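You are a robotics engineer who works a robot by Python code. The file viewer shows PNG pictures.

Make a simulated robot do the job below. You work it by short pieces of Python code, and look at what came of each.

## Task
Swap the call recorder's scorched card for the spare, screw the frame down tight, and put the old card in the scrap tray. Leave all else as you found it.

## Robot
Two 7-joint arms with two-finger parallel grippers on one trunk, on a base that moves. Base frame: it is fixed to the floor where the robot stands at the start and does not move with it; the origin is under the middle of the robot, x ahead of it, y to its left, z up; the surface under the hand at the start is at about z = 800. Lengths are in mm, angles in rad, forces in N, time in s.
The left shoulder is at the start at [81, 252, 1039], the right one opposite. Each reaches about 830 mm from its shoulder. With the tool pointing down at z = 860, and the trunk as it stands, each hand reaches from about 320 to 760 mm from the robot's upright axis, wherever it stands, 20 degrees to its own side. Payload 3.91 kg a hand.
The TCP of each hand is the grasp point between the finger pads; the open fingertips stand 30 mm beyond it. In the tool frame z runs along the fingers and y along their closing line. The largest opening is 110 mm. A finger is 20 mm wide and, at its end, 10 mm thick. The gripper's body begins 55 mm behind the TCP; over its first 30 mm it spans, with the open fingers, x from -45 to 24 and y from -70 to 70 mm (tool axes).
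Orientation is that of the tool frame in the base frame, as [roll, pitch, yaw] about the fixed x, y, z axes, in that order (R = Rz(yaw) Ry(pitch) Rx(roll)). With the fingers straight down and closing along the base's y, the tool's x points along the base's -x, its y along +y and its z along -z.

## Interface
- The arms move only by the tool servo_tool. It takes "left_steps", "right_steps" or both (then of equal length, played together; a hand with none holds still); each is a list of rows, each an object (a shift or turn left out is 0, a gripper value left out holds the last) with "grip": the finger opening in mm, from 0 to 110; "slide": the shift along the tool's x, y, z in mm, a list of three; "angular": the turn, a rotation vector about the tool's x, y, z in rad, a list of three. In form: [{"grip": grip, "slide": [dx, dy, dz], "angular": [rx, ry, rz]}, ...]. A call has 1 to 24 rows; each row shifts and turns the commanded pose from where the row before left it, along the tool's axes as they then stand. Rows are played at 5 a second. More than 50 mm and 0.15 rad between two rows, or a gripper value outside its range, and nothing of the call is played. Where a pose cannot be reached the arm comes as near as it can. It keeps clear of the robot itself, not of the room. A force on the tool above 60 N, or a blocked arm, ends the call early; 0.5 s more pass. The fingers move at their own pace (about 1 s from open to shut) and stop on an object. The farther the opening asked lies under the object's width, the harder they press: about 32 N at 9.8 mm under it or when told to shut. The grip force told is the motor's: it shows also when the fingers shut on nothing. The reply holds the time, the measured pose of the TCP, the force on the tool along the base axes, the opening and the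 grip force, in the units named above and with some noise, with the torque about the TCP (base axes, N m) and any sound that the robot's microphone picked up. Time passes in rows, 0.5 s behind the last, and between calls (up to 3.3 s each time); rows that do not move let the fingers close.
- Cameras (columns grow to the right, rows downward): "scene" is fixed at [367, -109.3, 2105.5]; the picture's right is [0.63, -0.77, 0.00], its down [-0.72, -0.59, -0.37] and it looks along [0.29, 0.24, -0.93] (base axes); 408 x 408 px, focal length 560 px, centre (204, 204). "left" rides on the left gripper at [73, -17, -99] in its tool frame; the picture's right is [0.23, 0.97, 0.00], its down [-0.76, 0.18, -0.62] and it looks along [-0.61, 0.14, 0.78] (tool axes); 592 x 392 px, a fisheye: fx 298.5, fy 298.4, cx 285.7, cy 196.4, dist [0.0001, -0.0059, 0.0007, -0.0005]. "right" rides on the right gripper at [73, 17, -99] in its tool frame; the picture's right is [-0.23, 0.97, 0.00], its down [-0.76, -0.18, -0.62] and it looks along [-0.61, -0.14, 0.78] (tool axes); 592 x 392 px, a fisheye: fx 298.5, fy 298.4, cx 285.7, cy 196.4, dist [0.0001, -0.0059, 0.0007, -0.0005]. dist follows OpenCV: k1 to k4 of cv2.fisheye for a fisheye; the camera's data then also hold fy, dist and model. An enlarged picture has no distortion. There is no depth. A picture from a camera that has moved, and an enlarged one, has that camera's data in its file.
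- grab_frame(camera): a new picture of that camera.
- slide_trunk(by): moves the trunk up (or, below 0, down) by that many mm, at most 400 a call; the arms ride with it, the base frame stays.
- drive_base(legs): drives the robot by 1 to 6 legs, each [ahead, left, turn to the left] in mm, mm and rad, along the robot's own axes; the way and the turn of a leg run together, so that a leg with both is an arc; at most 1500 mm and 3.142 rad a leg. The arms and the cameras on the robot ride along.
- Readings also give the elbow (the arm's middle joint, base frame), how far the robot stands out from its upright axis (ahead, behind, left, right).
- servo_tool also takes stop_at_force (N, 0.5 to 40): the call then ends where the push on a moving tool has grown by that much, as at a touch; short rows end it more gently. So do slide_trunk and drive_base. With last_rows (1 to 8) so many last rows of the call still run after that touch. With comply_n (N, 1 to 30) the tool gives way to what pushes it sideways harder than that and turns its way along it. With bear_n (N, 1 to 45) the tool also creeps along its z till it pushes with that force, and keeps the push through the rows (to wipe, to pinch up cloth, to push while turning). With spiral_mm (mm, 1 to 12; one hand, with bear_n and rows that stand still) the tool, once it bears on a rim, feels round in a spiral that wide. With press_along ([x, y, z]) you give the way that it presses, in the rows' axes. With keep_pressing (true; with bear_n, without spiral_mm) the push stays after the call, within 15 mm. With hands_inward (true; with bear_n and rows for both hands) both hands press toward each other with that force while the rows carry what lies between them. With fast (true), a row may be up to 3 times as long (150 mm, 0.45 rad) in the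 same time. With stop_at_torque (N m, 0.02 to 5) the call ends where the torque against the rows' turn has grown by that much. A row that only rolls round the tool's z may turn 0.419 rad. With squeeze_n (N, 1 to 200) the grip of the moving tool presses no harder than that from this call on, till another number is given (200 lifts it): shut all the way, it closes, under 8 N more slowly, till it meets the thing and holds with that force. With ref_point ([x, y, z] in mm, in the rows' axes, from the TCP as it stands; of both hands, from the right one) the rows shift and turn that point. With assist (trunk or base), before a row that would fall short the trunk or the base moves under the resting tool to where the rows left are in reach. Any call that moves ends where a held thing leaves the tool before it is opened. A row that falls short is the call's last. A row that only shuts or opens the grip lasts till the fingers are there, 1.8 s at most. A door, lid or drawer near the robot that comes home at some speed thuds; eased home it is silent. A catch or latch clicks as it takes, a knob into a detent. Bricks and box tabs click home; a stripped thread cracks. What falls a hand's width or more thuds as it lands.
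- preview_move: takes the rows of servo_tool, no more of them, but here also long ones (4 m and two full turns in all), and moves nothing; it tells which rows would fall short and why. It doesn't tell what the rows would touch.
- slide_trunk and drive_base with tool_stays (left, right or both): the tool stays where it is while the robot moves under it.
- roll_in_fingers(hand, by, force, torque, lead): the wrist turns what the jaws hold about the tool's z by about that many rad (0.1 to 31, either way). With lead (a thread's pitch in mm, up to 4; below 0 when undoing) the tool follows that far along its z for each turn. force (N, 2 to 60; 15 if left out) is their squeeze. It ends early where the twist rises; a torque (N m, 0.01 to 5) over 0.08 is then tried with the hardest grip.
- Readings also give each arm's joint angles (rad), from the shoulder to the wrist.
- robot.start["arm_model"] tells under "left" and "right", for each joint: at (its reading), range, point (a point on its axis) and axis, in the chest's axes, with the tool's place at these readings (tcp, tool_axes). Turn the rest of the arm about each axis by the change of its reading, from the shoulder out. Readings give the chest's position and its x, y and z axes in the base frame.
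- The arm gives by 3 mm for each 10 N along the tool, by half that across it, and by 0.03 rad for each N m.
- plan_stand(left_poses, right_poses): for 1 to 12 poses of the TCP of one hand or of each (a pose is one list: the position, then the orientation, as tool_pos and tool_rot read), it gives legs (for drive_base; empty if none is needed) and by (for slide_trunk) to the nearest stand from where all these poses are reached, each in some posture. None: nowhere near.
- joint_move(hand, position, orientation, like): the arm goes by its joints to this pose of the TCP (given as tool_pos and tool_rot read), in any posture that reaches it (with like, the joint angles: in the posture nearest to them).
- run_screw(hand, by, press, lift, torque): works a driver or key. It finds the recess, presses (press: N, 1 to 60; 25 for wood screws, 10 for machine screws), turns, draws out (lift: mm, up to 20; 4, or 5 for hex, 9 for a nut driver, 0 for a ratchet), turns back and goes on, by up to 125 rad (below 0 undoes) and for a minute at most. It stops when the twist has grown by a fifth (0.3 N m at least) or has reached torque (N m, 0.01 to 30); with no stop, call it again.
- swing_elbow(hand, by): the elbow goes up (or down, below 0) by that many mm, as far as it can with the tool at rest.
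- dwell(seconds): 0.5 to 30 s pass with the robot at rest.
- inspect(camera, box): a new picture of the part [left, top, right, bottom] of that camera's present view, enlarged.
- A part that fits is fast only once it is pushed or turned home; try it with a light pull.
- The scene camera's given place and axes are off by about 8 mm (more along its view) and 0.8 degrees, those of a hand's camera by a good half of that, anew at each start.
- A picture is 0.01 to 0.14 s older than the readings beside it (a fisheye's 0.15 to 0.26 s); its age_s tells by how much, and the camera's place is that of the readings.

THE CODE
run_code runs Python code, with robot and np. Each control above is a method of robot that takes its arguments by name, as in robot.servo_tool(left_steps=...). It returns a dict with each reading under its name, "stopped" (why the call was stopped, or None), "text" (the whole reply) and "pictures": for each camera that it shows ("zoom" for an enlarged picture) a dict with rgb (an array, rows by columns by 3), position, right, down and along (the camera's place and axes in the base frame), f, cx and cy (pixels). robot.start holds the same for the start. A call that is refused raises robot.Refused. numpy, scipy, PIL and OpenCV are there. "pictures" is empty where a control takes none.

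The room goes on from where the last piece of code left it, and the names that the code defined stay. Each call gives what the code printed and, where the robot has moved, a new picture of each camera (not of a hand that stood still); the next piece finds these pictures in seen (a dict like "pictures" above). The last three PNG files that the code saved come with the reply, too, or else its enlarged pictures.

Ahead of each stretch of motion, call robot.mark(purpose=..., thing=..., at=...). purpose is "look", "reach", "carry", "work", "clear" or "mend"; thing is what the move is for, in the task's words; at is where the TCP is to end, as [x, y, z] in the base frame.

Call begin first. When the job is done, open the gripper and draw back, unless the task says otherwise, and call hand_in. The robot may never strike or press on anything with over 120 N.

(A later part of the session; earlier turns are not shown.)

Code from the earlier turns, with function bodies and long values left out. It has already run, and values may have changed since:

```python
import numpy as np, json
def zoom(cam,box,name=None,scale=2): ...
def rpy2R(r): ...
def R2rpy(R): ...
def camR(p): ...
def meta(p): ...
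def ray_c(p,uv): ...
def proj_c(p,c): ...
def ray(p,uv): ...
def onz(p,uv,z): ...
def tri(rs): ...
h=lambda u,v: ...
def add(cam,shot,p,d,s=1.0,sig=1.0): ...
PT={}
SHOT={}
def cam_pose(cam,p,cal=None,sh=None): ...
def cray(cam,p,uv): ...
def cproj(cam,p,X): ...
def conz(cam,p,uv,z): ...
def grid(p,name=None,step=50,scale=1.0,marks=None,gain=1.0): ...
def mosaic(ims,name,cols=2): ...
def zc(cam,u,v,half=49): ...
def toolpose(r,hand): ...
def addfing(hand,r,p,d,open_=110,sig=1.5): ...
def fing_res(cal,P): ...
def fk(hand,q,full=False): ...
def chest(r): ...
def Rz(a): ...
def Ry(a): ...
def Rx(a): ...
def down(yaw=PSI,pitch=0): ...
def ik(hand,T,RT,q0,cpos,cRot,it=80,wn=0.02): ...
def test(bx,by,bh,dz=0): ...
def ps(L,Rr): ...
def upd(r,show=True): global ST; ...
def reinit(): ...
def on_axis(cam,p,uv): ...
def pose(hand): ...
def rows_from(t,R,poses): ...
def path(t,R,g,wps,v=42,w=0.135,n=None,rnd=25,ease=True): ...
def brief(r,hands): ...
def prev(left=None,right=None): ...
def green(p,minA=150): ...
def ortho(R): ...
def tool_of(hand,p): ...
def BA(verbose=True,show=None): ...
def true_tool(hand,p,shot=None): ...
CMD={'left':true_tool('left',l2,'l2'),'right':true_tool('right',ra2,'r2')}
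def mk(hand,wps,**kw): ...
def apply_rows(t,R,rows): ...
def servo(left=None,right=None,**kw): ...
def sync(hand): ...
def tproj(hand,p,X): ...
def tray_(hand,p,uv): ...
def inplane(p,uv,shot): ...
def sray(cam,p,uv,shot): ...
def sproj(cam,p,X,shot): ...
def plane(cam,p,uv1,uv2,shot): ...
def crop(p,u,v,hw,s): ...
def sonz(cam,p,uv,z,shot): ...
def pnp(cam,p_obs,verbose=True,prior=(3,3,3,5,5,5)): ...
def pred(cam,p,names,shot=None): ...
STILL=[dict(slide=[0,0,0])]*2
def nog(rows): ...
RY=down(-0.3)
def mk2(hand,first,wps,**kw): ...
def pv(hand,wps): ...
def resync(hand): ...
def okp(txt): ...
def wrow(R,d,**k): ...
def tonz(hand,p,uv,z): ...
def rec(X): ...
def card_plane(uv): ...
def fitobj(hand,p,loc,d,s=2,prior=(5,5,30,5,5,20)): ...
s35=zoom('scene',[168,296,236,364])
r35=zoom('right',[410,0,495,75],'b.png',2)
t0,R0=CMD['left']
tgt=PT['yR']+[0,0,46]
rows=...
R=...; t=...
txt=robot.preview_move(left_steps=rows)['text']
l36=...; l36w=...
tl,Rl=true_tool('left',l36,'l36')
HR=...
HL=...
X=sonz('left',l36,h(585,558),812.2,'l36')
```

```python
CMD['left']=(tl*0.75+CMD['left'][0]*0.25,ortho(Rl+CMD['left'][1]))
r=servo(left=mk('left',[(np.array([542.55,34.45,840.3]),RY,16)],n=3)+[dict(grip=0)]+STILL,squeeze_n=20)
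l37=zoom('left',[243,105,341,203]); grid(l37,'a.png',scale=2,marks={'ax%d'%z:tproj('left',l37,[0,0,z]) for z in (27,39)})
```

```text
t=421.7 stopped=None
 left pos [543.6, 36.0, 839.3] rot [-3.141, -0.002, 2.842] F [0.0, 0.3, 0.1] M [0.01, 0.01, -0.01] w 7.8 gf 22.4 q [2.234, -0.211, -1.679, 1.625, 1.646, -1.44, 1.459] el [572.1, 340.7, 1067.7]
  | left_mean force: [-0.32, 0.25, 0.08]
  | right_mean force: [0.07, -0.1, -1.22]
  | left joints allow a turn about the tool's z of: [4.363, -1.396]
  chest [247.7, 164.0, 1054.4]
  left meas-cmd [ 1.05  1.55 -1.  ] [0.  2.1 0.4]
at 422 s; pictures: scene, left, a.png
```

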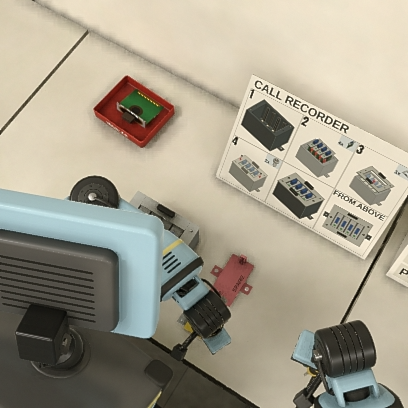

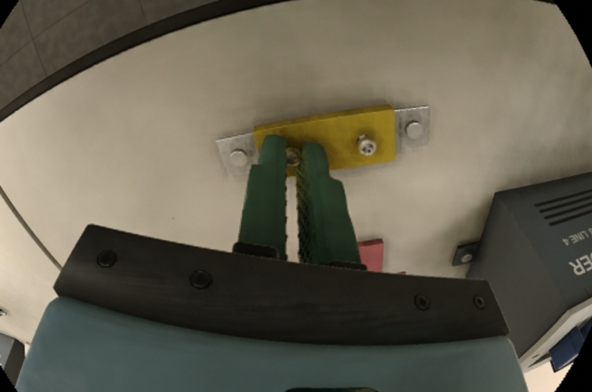

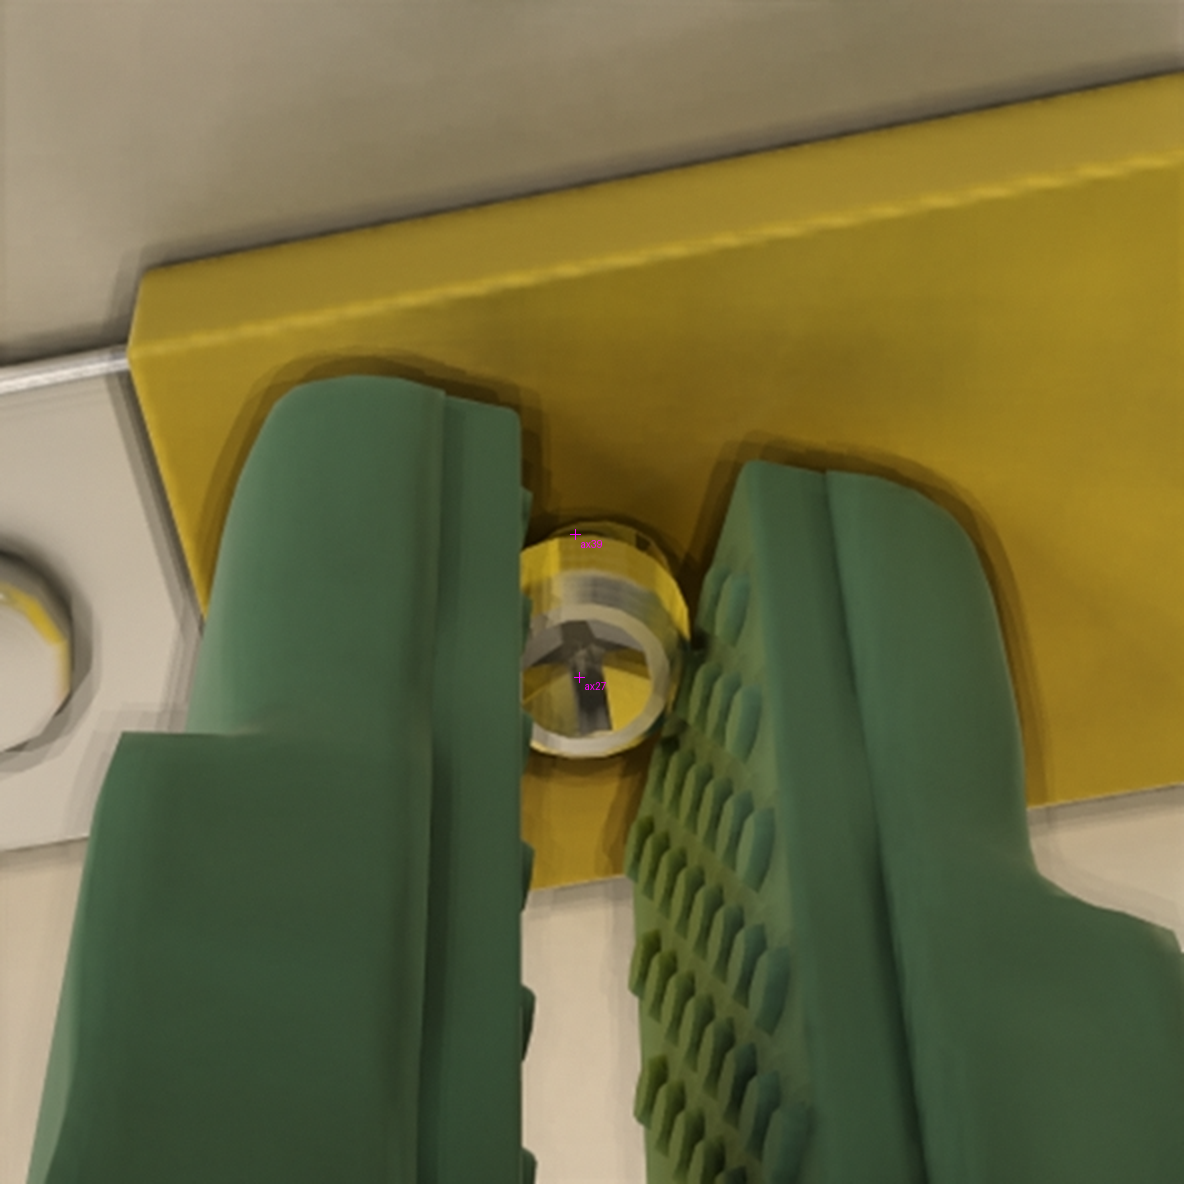

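```python
t0,R0=CMD['left']; tgt=np.array([PT['thR'][0],PT['thR'][1],946.3])
rows=mk2('left',[(t0+[0,0,8],None,None)],[(np.array([560,85,925.]),None,None),(np.array([632,180,964.]),None,None),(tgt+[0,0,8],None,None),(tgt,None,None)],rnd=12,v=36)+STILL
t,R=CMD['left']
for row in rows: t,R=apply_rows(t,R,[row]); print((t+R@[0,0,39]).round(),end=' ')
txt=robot.preview_move(left_steps=rows)['text']; print(len(rows),txt)
if okp(txt):
    robot.mark(purpose='carry',thing='right frame screw',at=[float(tgt[0]),float(tgt[1]),938.])
    r=servo(left=rows)
    l38=zoom('left',[243,105,341,203]); grid(l38,'a.png',scale=2,marks={'ax%d'%z:tproj('left',l38,[0,0,z]) for z in (27,39,44)})
    l38w=zoom('left',[215,0,475,260],'b.png',2)
```

```text
[543.  34. 809.] [546.  46. 827.] [553.  65. 855.] [560.  84. 883.] [579. 110. 896.] [599. 136. 907.] [619. 163. 918.] [639. 187. 919.] [644. 193. 907.] [644. 193. 907.] [644. 193. 907.] 11 every row is in reach
t=424.0 stopped=None
 left pos [645.2, 194.6, 948.9] rot [-3.141, -0.002, 2.842] F [0.4, 0.4, 0.8] M [0.01, -0.02, 0.04] w 7.8 gf 22.9 q [2.368, 0.248, -1.518, 1.709, 1.789, -1.642, 1.107] el [565.9, 493.4, 1109.2]
  | left_mean force: [0.15, 0.19, -0.33]
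  | right_mean force: [0.29, -0.13, -1.04]
  | left joints allow a turn about the tool's z of: [4.014, -1.92]
  chest [248.9, 165.8, 1049.7]
  left meas-cmd [1.01 1.83 2.6 ] [0.  2.1 0.4]
at 424 s; pictures: scene, left, a.png, b.png
```

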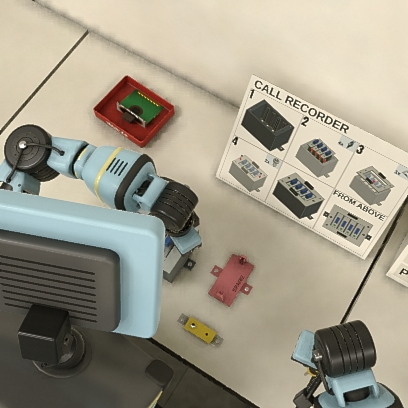

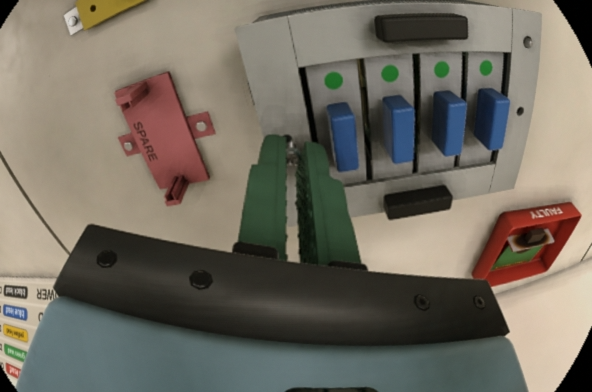

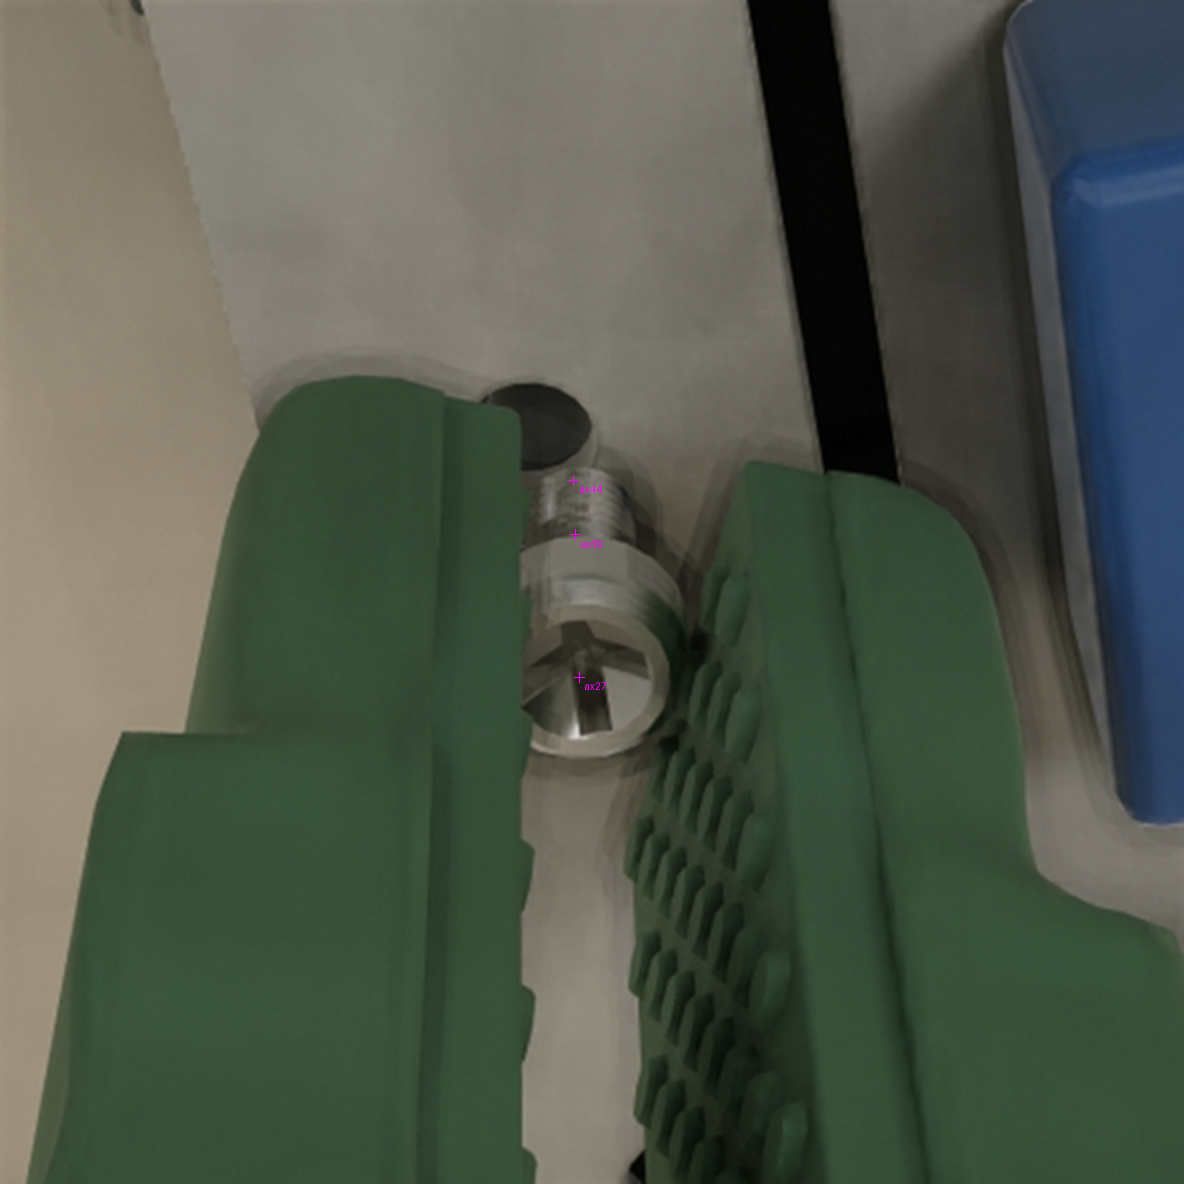

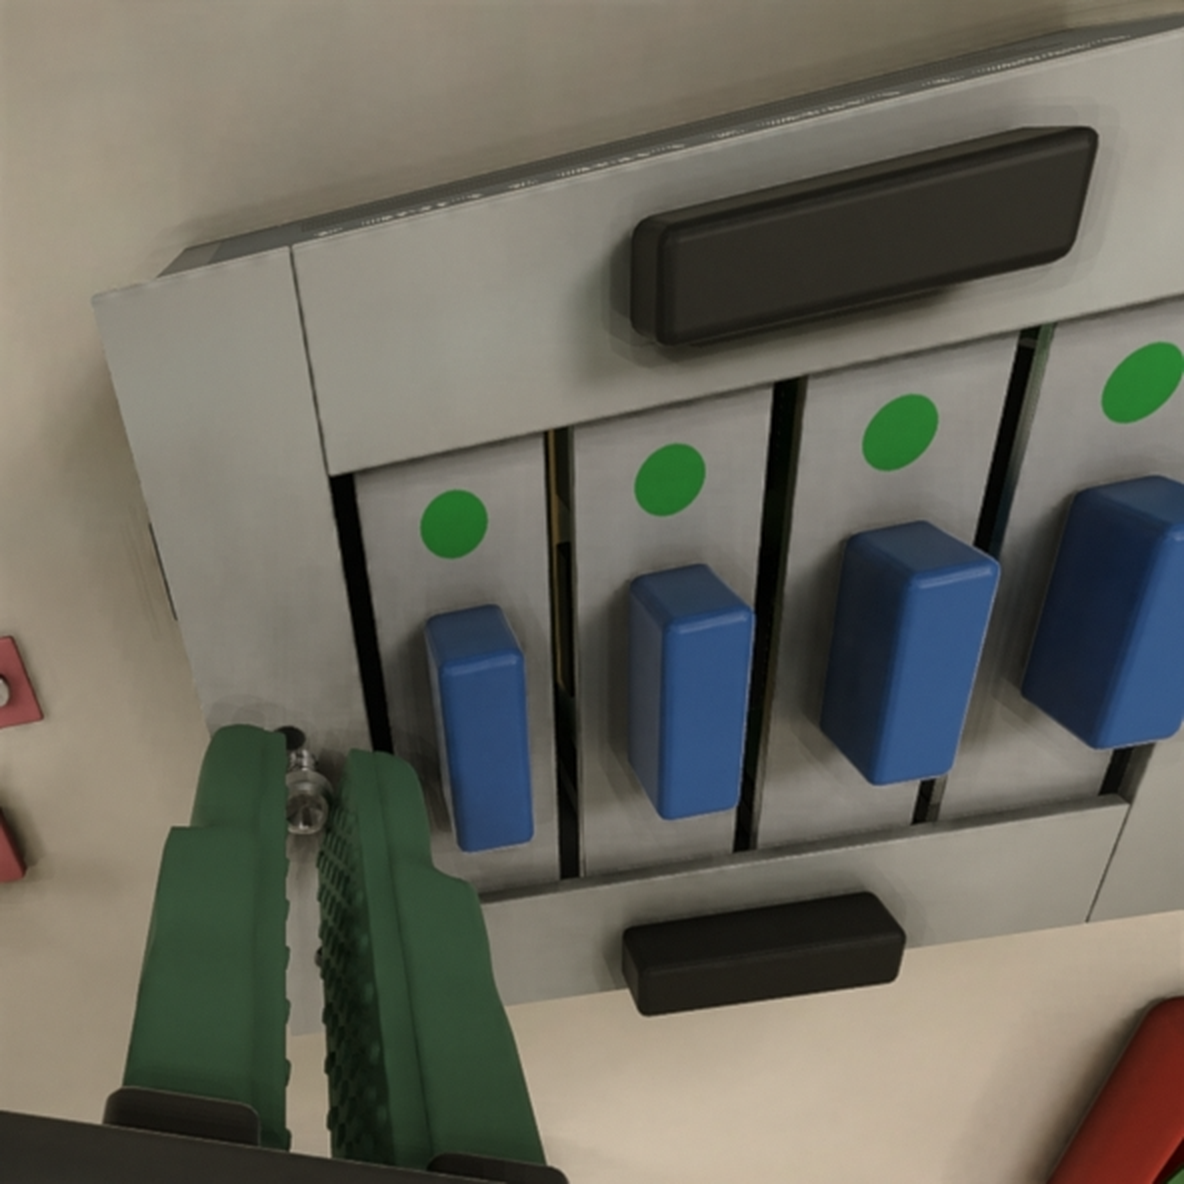

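```python
SHOT['l38']=pnp('left',[(l38w,dict(dot4=(454,524),dot2=(900,432),dot1=(1142,382),NR=(92,302),seamNR=(291,248),wNR=(330,476),wFL=(1130,803),seamFL=(1087,923),k4=(490,751),k2=(931,677)),2)],prior=(1.2,1.2,1.2,2,2,2))
tl,Rl=true_tool('left',l38,'l38'); print(tl,R2rpy(Rl).round(4).tolist(),CMD['left'][0])
X=sonz('left',l38,h(532,443),902.15,'l38'); print('frame hole',X,Rl.T@(X-tl),'thread',PT['thR'],Rl.T@(PT['thR']-tl))
print('head',[tonz('left',l38,h(588,679),z) for z in (26.5,27)],'tip rim',[tonz('left',l38,h(584,468),z) for z in (38.7,39.2)])
print('new dot',rec(sonz('left',l38w,h(670,480),898,'l38')),rec(PT['dot2']),rec(PT['dot4']))
```

```text
pnp [-1.01  1.16 -0.12 -0.48  1.84 -1.54] +- [0.28 0.3  0.27 1.82 1.57 1.29] res [-1.2 -1.2 -0.5 -0.9  0.1 -0.8  0.6 -0.8  0.4  1.5  0.5  0.1  0.8  0.1  0.8 -0.5 -0.6  1.8 -1.   0.7]
[645.27 194.54 947.73] [-3.1392, -0.0021, 2.8404] [644.19 192.77 946.3 ]
frame hole [643.96 192.67 902.15] [ 0.6  -2.07 45.59] thread [644.19 192.77 898.64] [ 0.4 -1.9 49.1]
head [array([ 0.29,  0.3 , 26.5 ]), array([-0.  ,  0.38, 27.  ])] tip rim [array([ 3.44, -0.43, 38.7 ]), array([ 3.18, -0.36, 39.2 ])]
new dot [-27.08   0.04 898.  ] [-27.44  29.92 898.04] [-27.54 -30.08 898.01]
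at 424 s; pictures: none, as the robot has not moved
```

```python
CMD['left']=(tl,CMD['left'][1])
r=servo(left=[dict(slide=[-0.2,-2.1,2.5]),dict(slide=[0,0,2.0])]+STILL)
l39=zoom('left',[243,105,341,203]); grid(l39,'a.png',scale=2)
l39w=zoom('left',[215,0,475,260]); print([ (c*2).round(1) for c,a in green(l39w)],[ (c*2).round(1) for c,a in green(l38w)])
```

```text
t=425.0 stopped=None
 left pos [644.9, 192.1, 941.9] rot [-3.141, -0.002, 2.842] F [1.3, 0.1, 0.3] M [0.01, -0.01, -0.02] w 7.8 gf 22.3 q [2.36, 0.243, -1.524, 1.71, 1.782, -1.635, 1.114] el [570.3, 489.4, 1104.0]
  | left_mean force: [0.05, 0.32, -0.17]
  | right_mean force: [0.07, 0.06, -0.59]
  | left joints allow a turn about the tool's z of: [4.014, -1.92]
  chest [249.0, 165.9, 1049.7]
  left meas-cmd [ 0.06 -0.38 -1.33] [0.  2.1 0.4]
[array([1170.5,  407.1]), array([942.1, 446.6]), array([703.9, 494.5]), array([480.5, 526.3])] [array([1143.1,  382.7]), array([900.4, 432.5]), array([670.1, 479.8]), array([454.3, 522. ])]
at 425 s; pictures: scene, left, a.png
```

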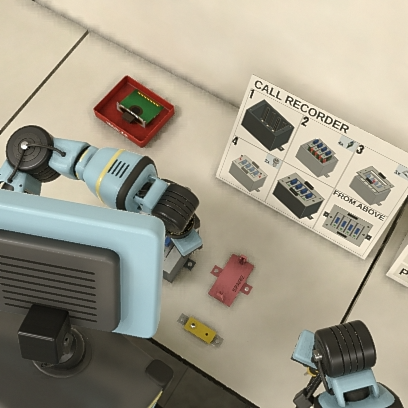

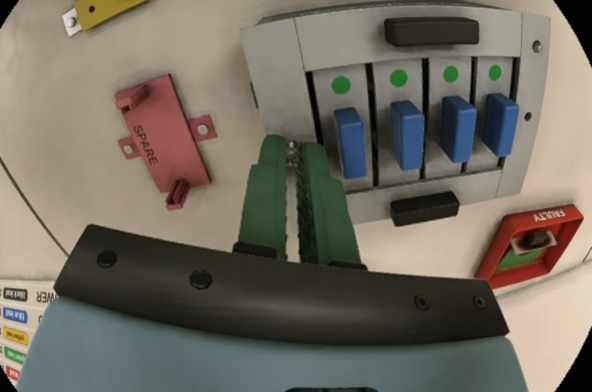

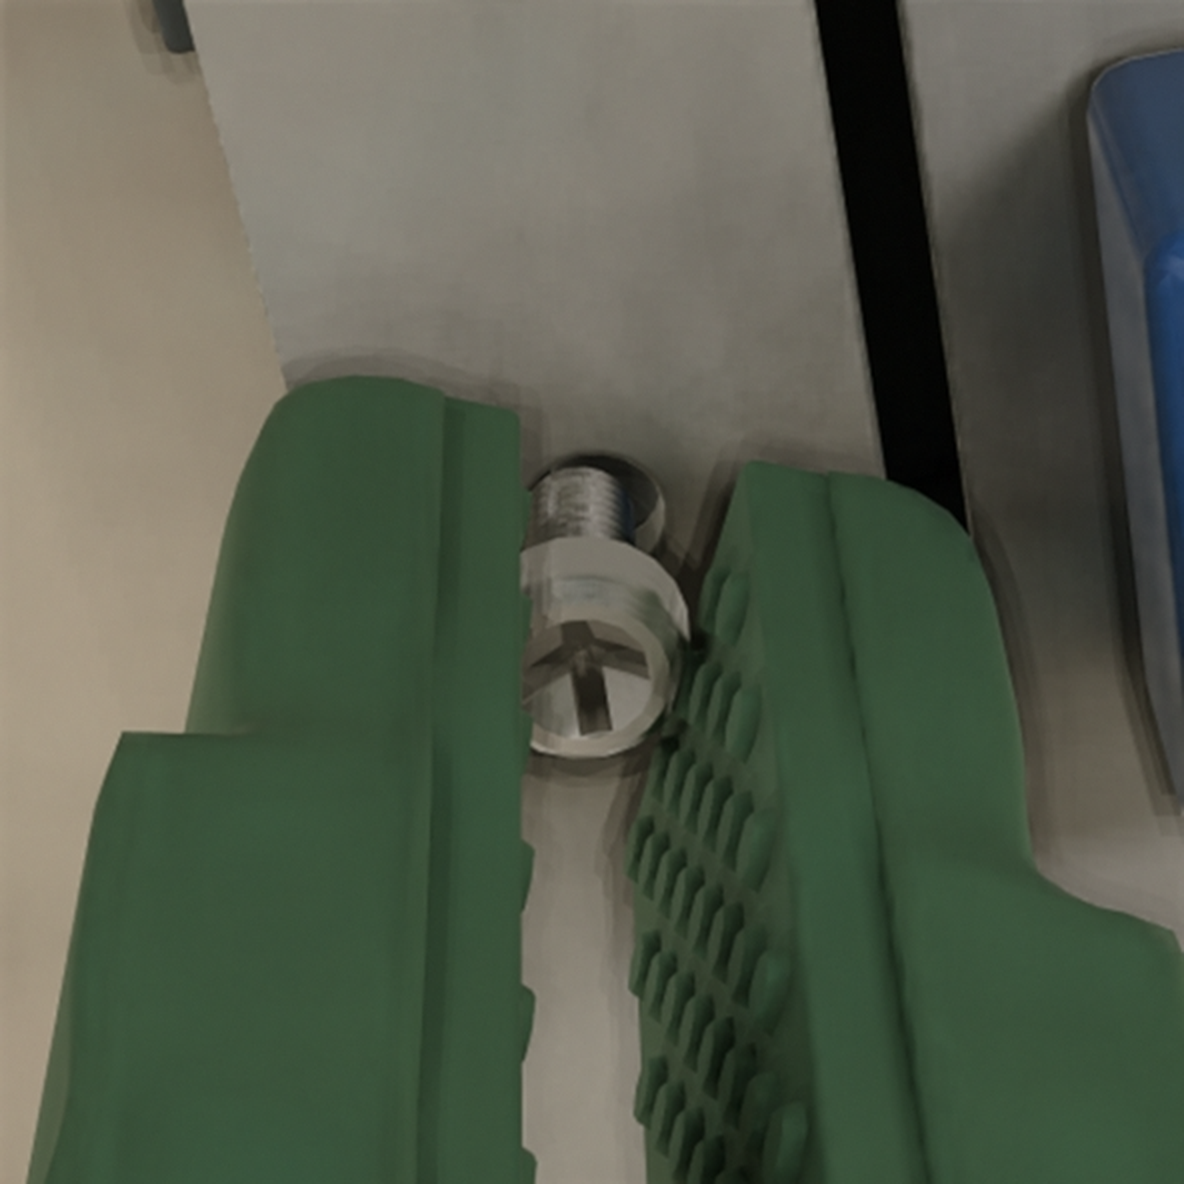

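```python
PT['dot3']=sonz('left',l38w,h(670.1,479.8),898,'l38')
SHOT['l39']=pnp('left',[(l39w,dict(dot4=(480.5,527.5),dot2=(942.1,446.6),dot3=(703.9,494.5)),2)],prior=(1.2,1.2,1.2,2,2,2))
tl,Rl=true_tool('left',l39,'l39'); print(tl)
X=sonz('left',l39,h(596,516),902.15,'l39'); Xt=Rl.T@(X-tl); print(X,Xt)
d=np.clip(Xt[:2]-[0.7,0.2],-1,1)*0.8; print(d)
CMD['left']=(tl,CMD['left'][1])
robot.mark(purpose='work',thing='right frame screw',at=[float(PT['thR'][0]),float(PT['thR'][1]),934.])
r=servo(left=[dict(slide=[float(d[0]),float(d[1]),0.3])]+[dict(slide=[0,0,0.8])]*9+STILL,stop_at_force=3)
l40=zoom('left',[243,105,341,203]); grid(l40,'a.png',scale=1.3)
```

```text
pnp [-1.01  1.69 -0.05 -0.78  0.66 -2.46] +- [0.41 0.42 0.66 1.94 1.92 1.89] res [-0.3  3.7 -0.4 -2.2  0.5 -1. ]
[644.66 191.34 942.93]
[644.69 192.2  902.15] [ 0.17  0.95 40.77]
[-0.43  0.6 ]
t=426.8 stopped=stopped in row 6 (left hand): the force on the tool changed by as much as was asked; the commanded pose now lies on the row's line, as far along as the tool got
 left pos [644.4, 191.8, 939.8] rot [-3.141, -0.002, 2.842] F [0.0, 0.0, 0.6] M [0.01, 0.02, 0.01] w 7.8 gf 22.8 q [2.354, 0.241, -1.525, 1.707, 1.775, -1.634, 1.112] el [569.3, 488.0, 1105.6]
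  | left joints allow a turn about the tool's z of: [4.014, -1.92]
  | stopped in row 6 (left hand): the force on the tool changed by as much as was asked; the commanded pose now lies on the row's line, as far along as the tool got
  chest [248.9, 165.9, 1049.7]
  left meas-cmd [-0.85  0.01  4.37] [0.  2.1 0.4]
at 427 s; pictures: scene, a.png
```

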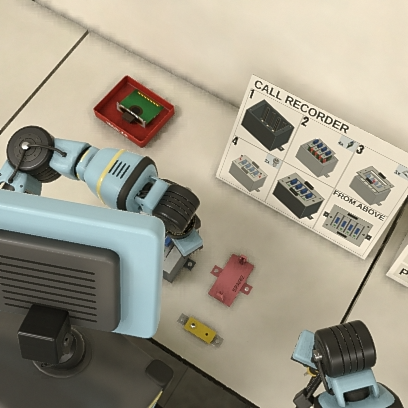

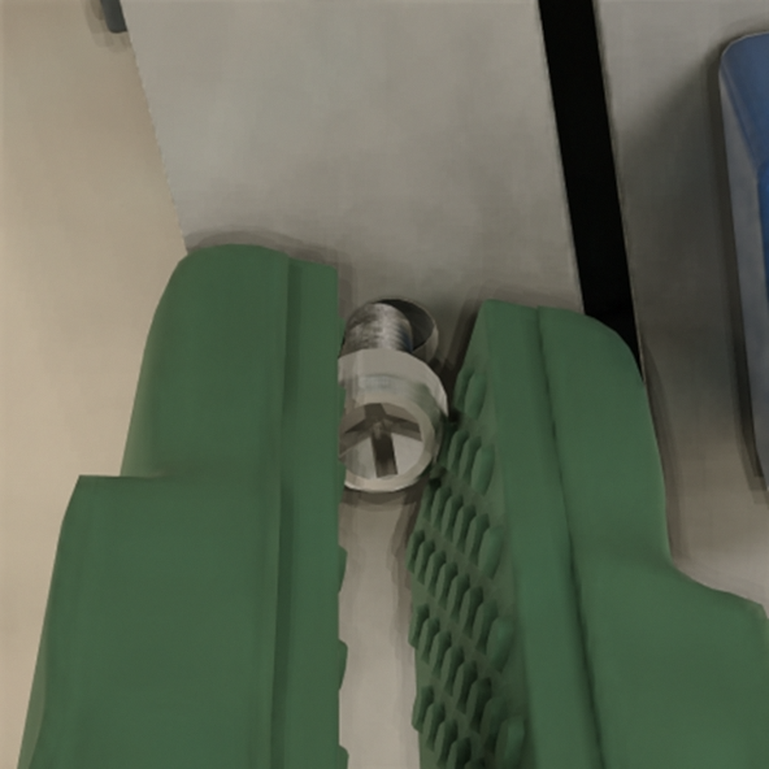

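```python
r=servo(left=[dict(slide=[0,0.7,-0.5]),dict(slide=[0,0.7,0])]+STILL)
l41=zoom('left',[243,105,341,203]); mosaic([crop(l39,296,280,90,5),crop(l40,296,280,90,5)],'b.png'); mosaic([crop(l41,296,280,90,5)],'a.png',cols=1)
```

```text
t=427.6 stopped=None
 left pos [644.0, 191.4, 940.2] rot [-3.141, -0.002, 2.842] F [0.1, 0.5, -0.2] M [-0.01, 0.04, 0.0] w 7.8 gf 23.0 q [2.354, 0.244, -1.525, 1.71, 1.775, -1.634, 1.11] el [565.6, 491.7, 1102.5]
  | left_mean force: [-0.17, 0.12, -0.03]
  | right_mean force: [-0.28, 0.38, -1.05]
  | left joints allow a turn about the tool's z of: [4.014, -1.92]
  chest [249.0, 165.9, 1049.7]
  left meas-cmd [-1.66 -1.72  4.27] [0.  2.1 0.4]
at 428 s; pictures: scene, b.png, a.png
```

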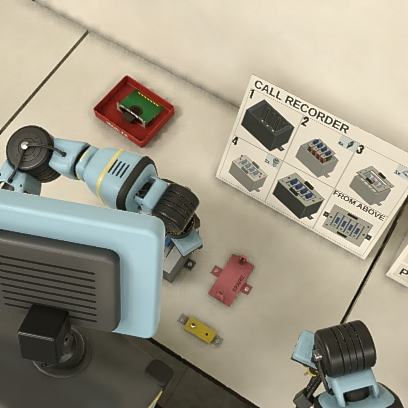

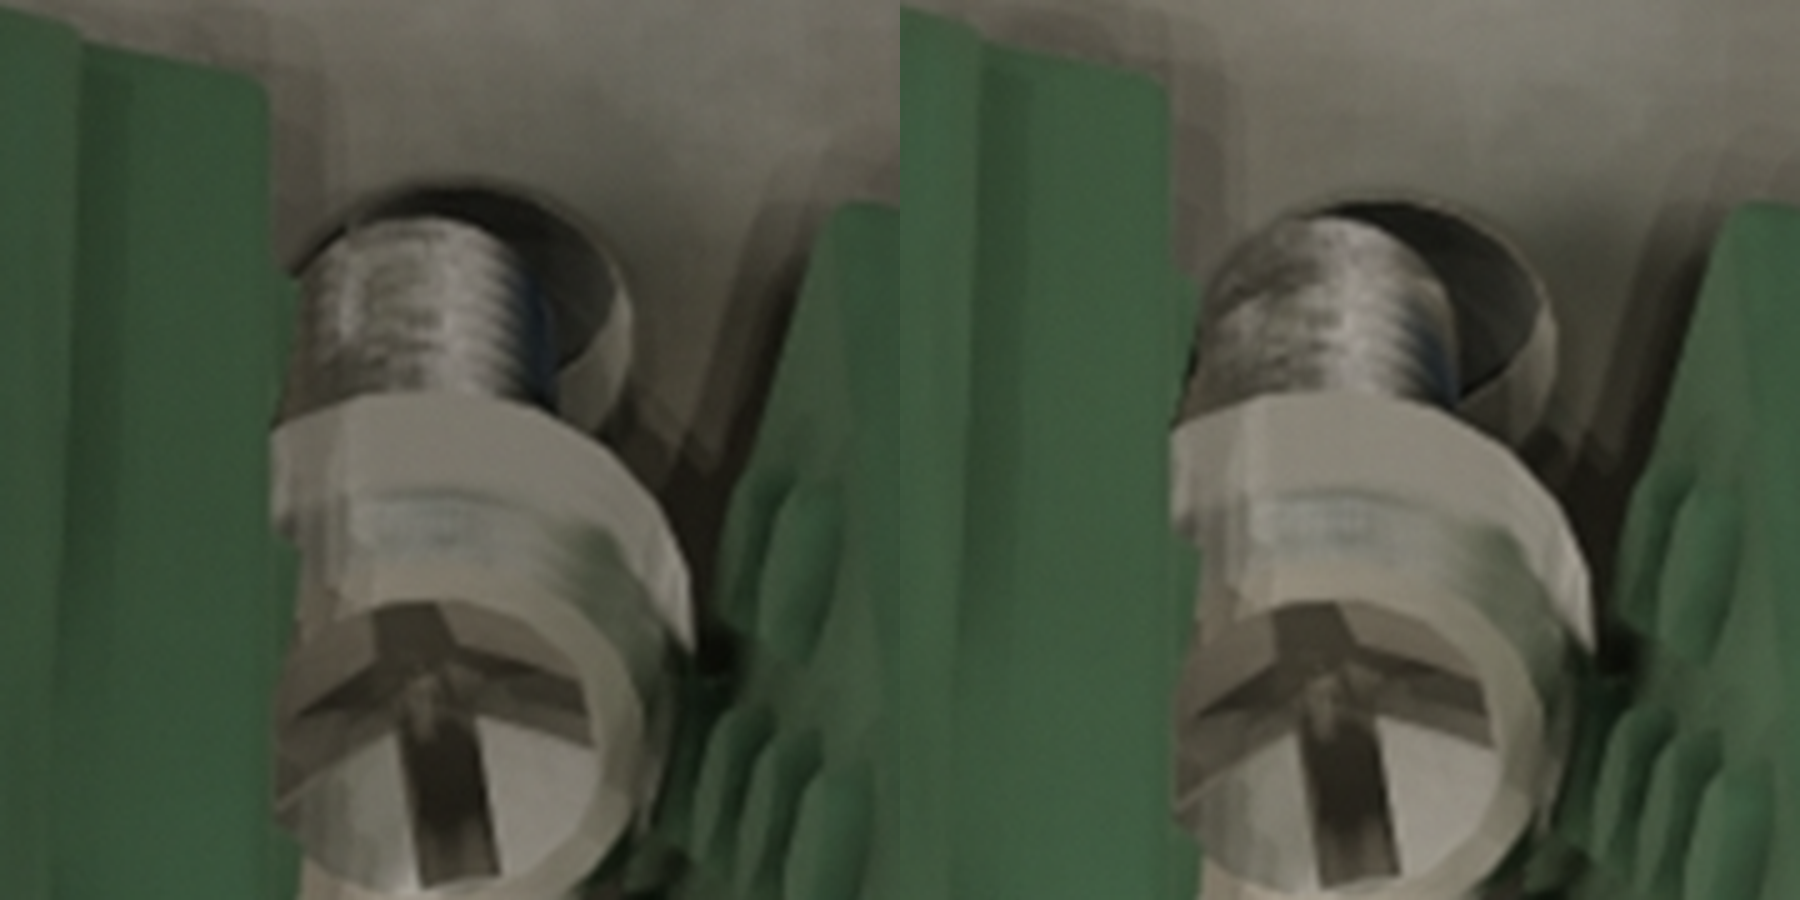

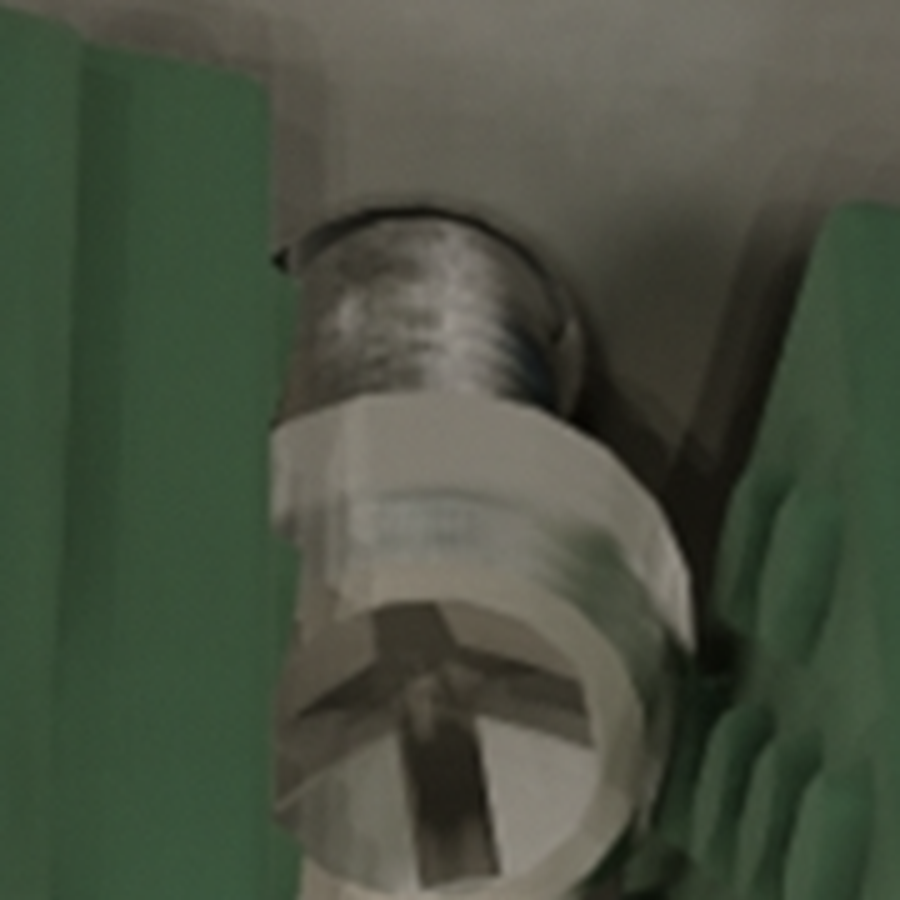

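```python
r=servo(left=[dict(slide=[-0.45,0,0.3])]+[dict(slide=[0,0,0.8])]*8+STILL,stop_at_force=3)
l42=zoom('left',[243,105,341,203]); grid(l42,'a.png',scale=1.3)
```

```text
t=429.4 stopped=stopped in row 6 (left hand): the force on the tool changed by as much as was asked; the commanded pose now lies on the row's line, as far along as the tool got
 left pos [645.0, 193.8, 937.6] rot [-3.141, -0.002, 2.842] F [-1.1, 0.5, 0.4] M [0.0, -0.01, -0.02] w 7.8 gf 22.7 q [2.349, 0.246, -1.527, 1.714, 1.772, -1.632, 1.112] el [567.0, 489.7, 1103.0]
  | left joints allow a turn about the tool's z of: [4.014, -1.92]
  | stopped in row 6 (left hand): the force on the tool changed by as much as was asked; the commanded pose now lies on the row's line, as far along as the tool got
  chest [248.9, 165.9, 1049.7]
  left meas-cmd [-1.09  0.81  8.37] [0.  2.1 0.4]
at 429 s; pictures: scene, a.png
```

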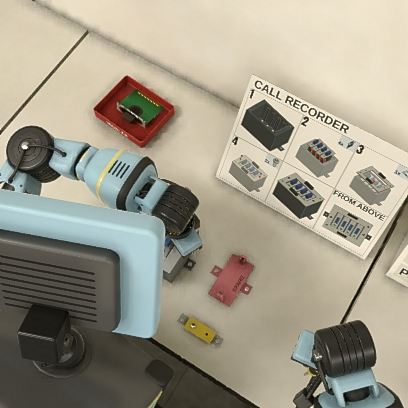

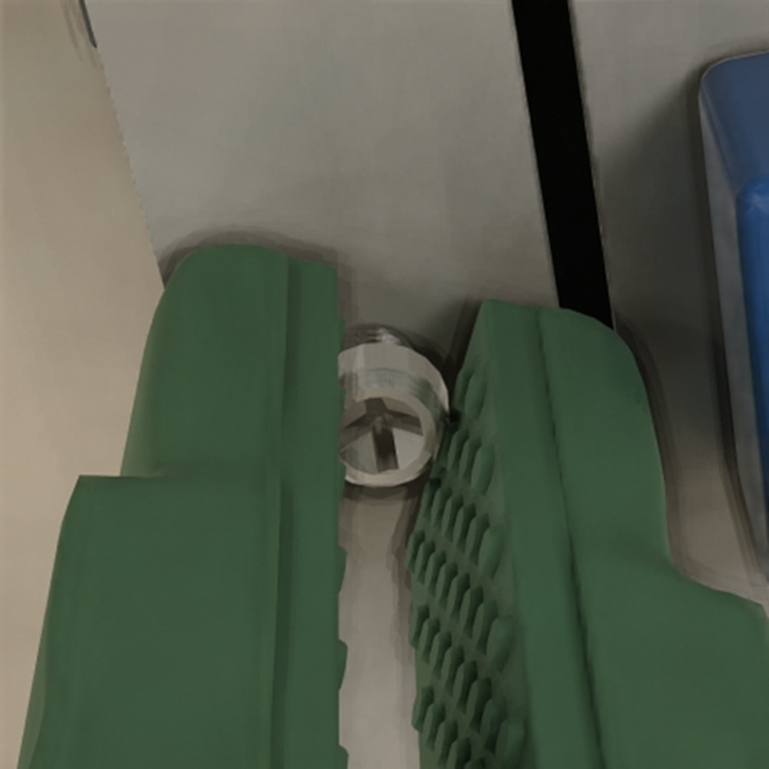

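```python
r=servo(left=[dict(slide=[0,0,0.9])]+STILL)
r=upd(robot.roll_in_fingers(hand='left',by=31,force=15,lead=0.8),False); brief(r,['left'])
l43=zoom('left',[243,105,341,203]); grid(l43,'a.png',scale=1.5)
```

```text
t=430.0 stopped=None
 left pos [645.1, 193.7, 937.6] rot [-3.138, -0.003, 2.838] F [-3.5, 1.4, 2.0] M [0.04, 0.1, 0.0] w 7.8 gf 22.2 q [2.347, 0.244, -1.527, 1.71, 1.772, -1.634, 1.108] el [568.2, 491.3, 1104.1]
  | left_mean force: [-3.19, 0.69, 2.12]
  | right_mean force: [-0.09, 0.47, -0.86]
  | left joints allow a turn about the tool's z of: [4.014, -1.92]
  chest [248.5, 165.9, 1049.8]
  left meas-cmd [-0.99  0.71  9.27] [-2.5  3.9 -3.6]
t=493.0 stopped=None
 left pos [644.8, 193.0, 934.0] rot [3.141, 0.001, -0.833] F [0.3, 0.1, -0.2] M [0.03, 0.01, 0.0] w 14.8 gf 0.0 q [2.007, 0.166, -1.136, 1.721, 1.475, -1.997, -2.541] el [579.8, 468.8, 998.6]
  | left_mean force: [0.72, -0.85, 0.11]
  | right_mean force: [-0.19, -0.03, -0.78]
  | fingers rolled: 22.515
  | strokes: 8
  chest [249.0, 165.8, 1049.7]
at 493 s; pictures: scene, left, a.png
```

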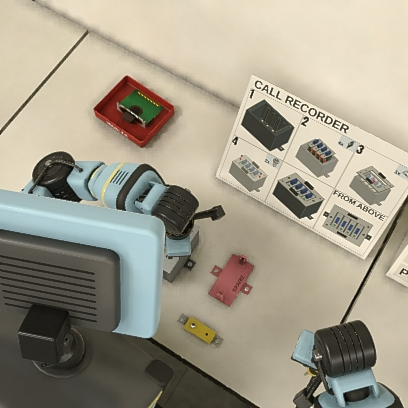

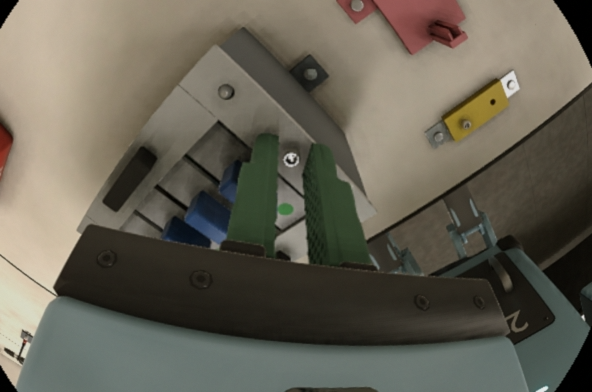

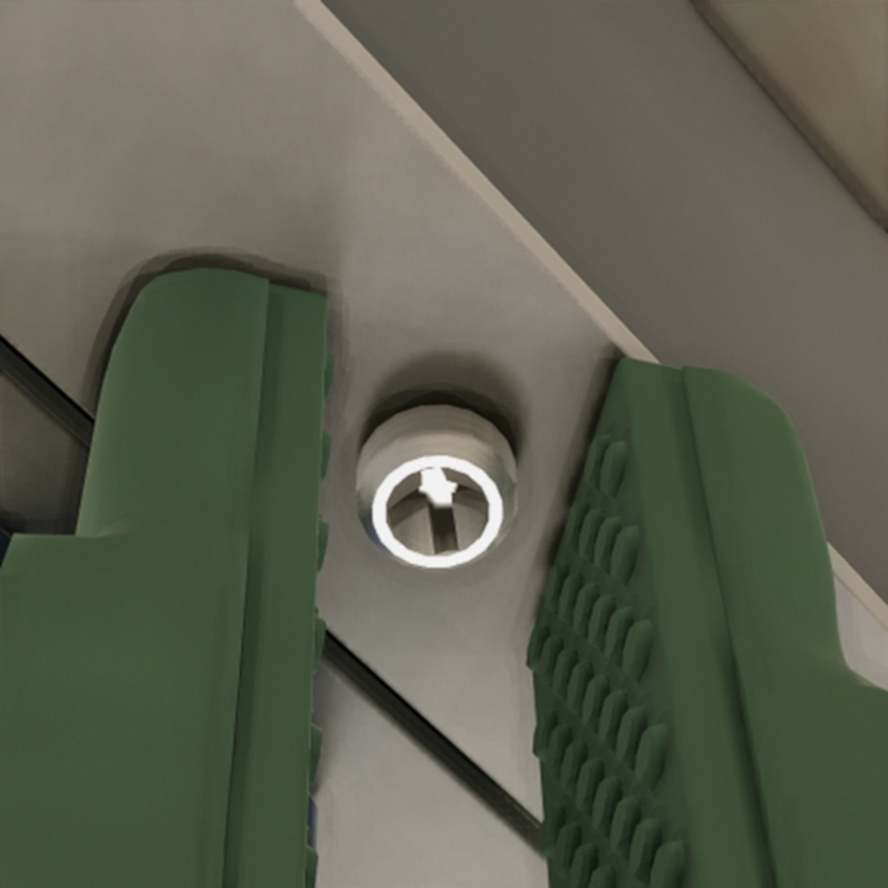

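```python
l43w=zoom('left',[150,0,410,260],'b.png',2)
r43=zoom('right',[500,120,570,190],'a.png',1)
```

```text
at 493 s; pictures: b.png, a.png
```

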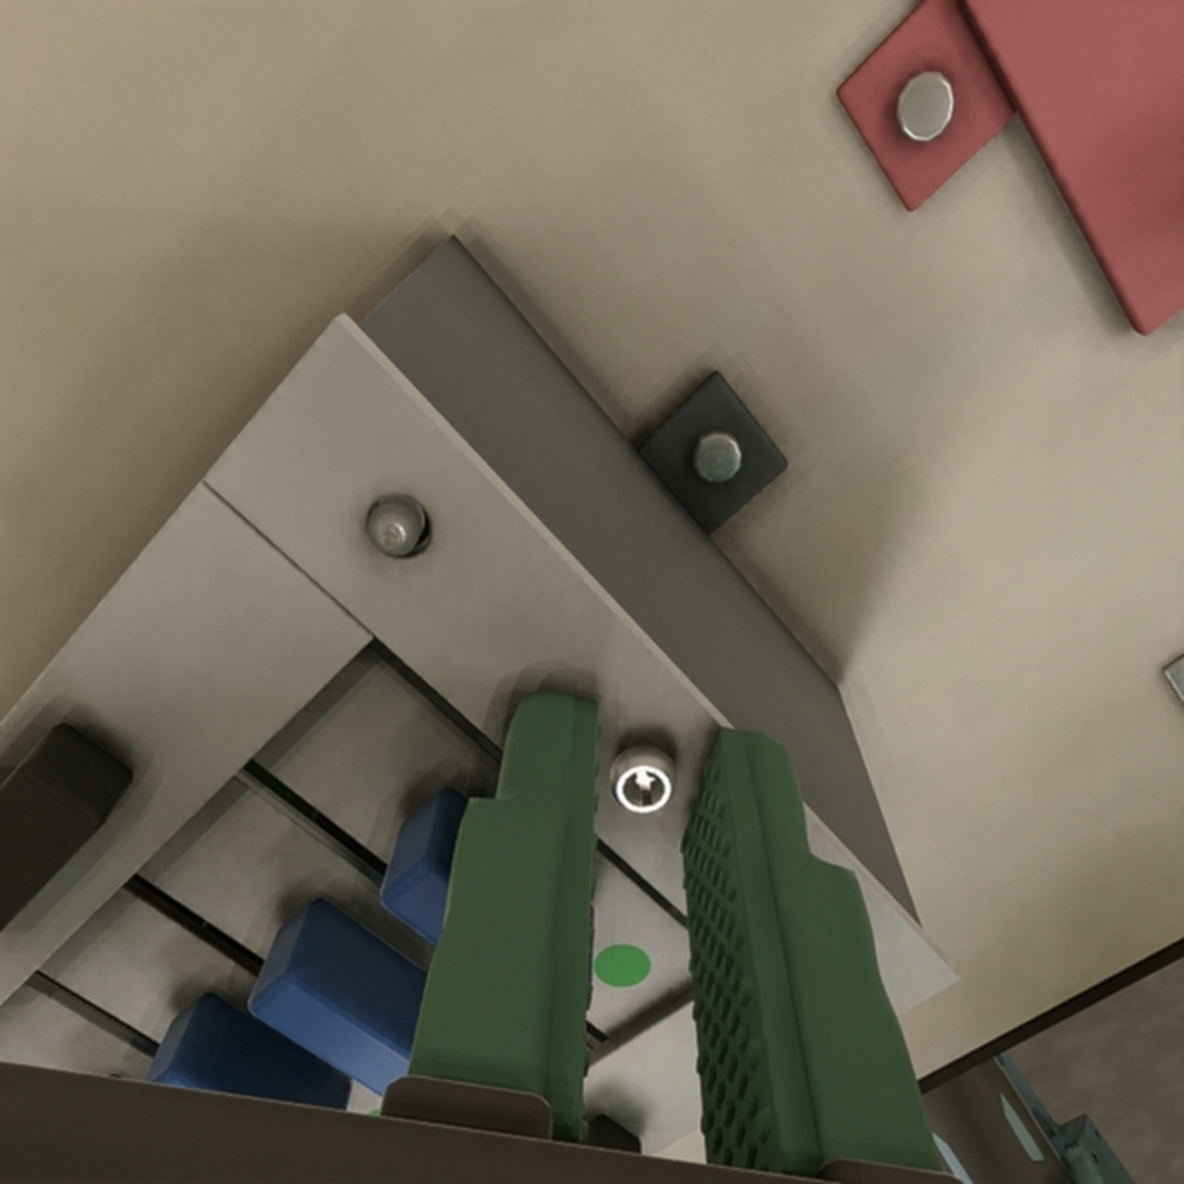

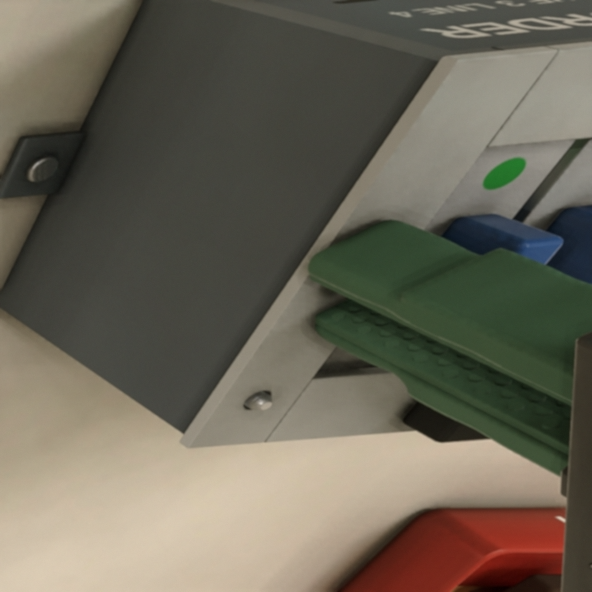

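```python
SHOT['l43']=pnp('left',[(l43w,dict(dot4=(622,965),FR=(335,320),seamFR=(203,483),wFR=(373,638),holeFR=(399,526),tabR=(718,457),spbL=(925,106),NR=(962,979)),2)],prior=(1.2,1.2,1.2,2,2,2))
tl,Rl=true_tool('left',l43,'l43'); print(tl,R2rpy(Rl).round(4).tolist())
def headz(p,uv,shot,xy,cam='left'):
    X,e=tri([sray(cam,p,uv,shot),(np.r_[xy[:2],0],np.array([0,0,1.]))]); return X,e
print(headz(l43,np.array([438,512])/1.5,'l43',PT['thR']),'seated',PT['sR'])
```

```text
pnp [-0.23 -0.11  0.71  0.64 -0.39  0.69] +- [0.31 0.28 0.31 1.52 1.73 1.41] res [ 1.4  0.5  0.5  0.2  0.5 -0.1 -0.7 -0.4 -0.4  0.1 -0.5 -0.3  0.5 -0.3 -1.4  0.2]
[644.55 193.41 933.87] [3.1403, -0.0003, -0.8363]
(array([644.33, 192.98, 907.39]), [np.float64(0.3), np.float64(0.3)]) seated [644.18 192.78 906.27]
at 493 s; pictures: none, as the robot has not moved
```

```python
r=servo(left=[dict(slide=[0,0,-1.3])])
r=upd(robot.roll_in_fingers(hand='left',by=18,force=15,lead=0.8),False); brief(r,['left'])
l44=zoom('left',[243,105,341,203]); grid(l44,'a.png',scale=1.5)
l44w=zoom('left',[150,0,430,270],'b.png',2)
```

```text
t=493.7 stopped=None
 left pos [644.8, 193.1, 935.4] rot [3.141, 0.001, -0.833] F [0.1, -0.1, -0.1] M [-0.02, 0.01, -0.02] w 14.8 gf 0.0 q [2.037, 0.173, -1.161, 1.719, 1.503, -1.974, -2.536] el [575.1, 470.6, 1010.0]
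  | left joints allow a turn about the tool's z of: [0.349, -5.411]
  chest [248.5, 165.6, 1046.8]
  left meas-cmd [-1.29  0.11  5.77] [   1.6   -0.  2608.6]
t=532.8 stopped=it turns too hard, or the strokes slip, at about 0.11 N m
 left pos [642.8, 194.0, 934.6] rot [-3.14, 0.005, -0.846] F [-0.5, -0.4, 0.0] M [0.02, 0.01, 0.01] w 14.7 gf 0.1 q [2.007, 0.159, -1.126, 1.717, 1.473, -2.011, -2.548] el [577.7, 463.5, 996.8]
  | left_mean force: [-0.1, 0.11, 0.18]
  | right_mean force: [0.17, -0.09, -0.89]
  | fingers rolled: 8.727
  | strokes: 5
  | stopped: it turns too hard, or the strokes slip, at about 0.11 N m
  chest [248.5, 165.6, 1046.6]
at 533 s; pictures: scene, a.png, b.png
```

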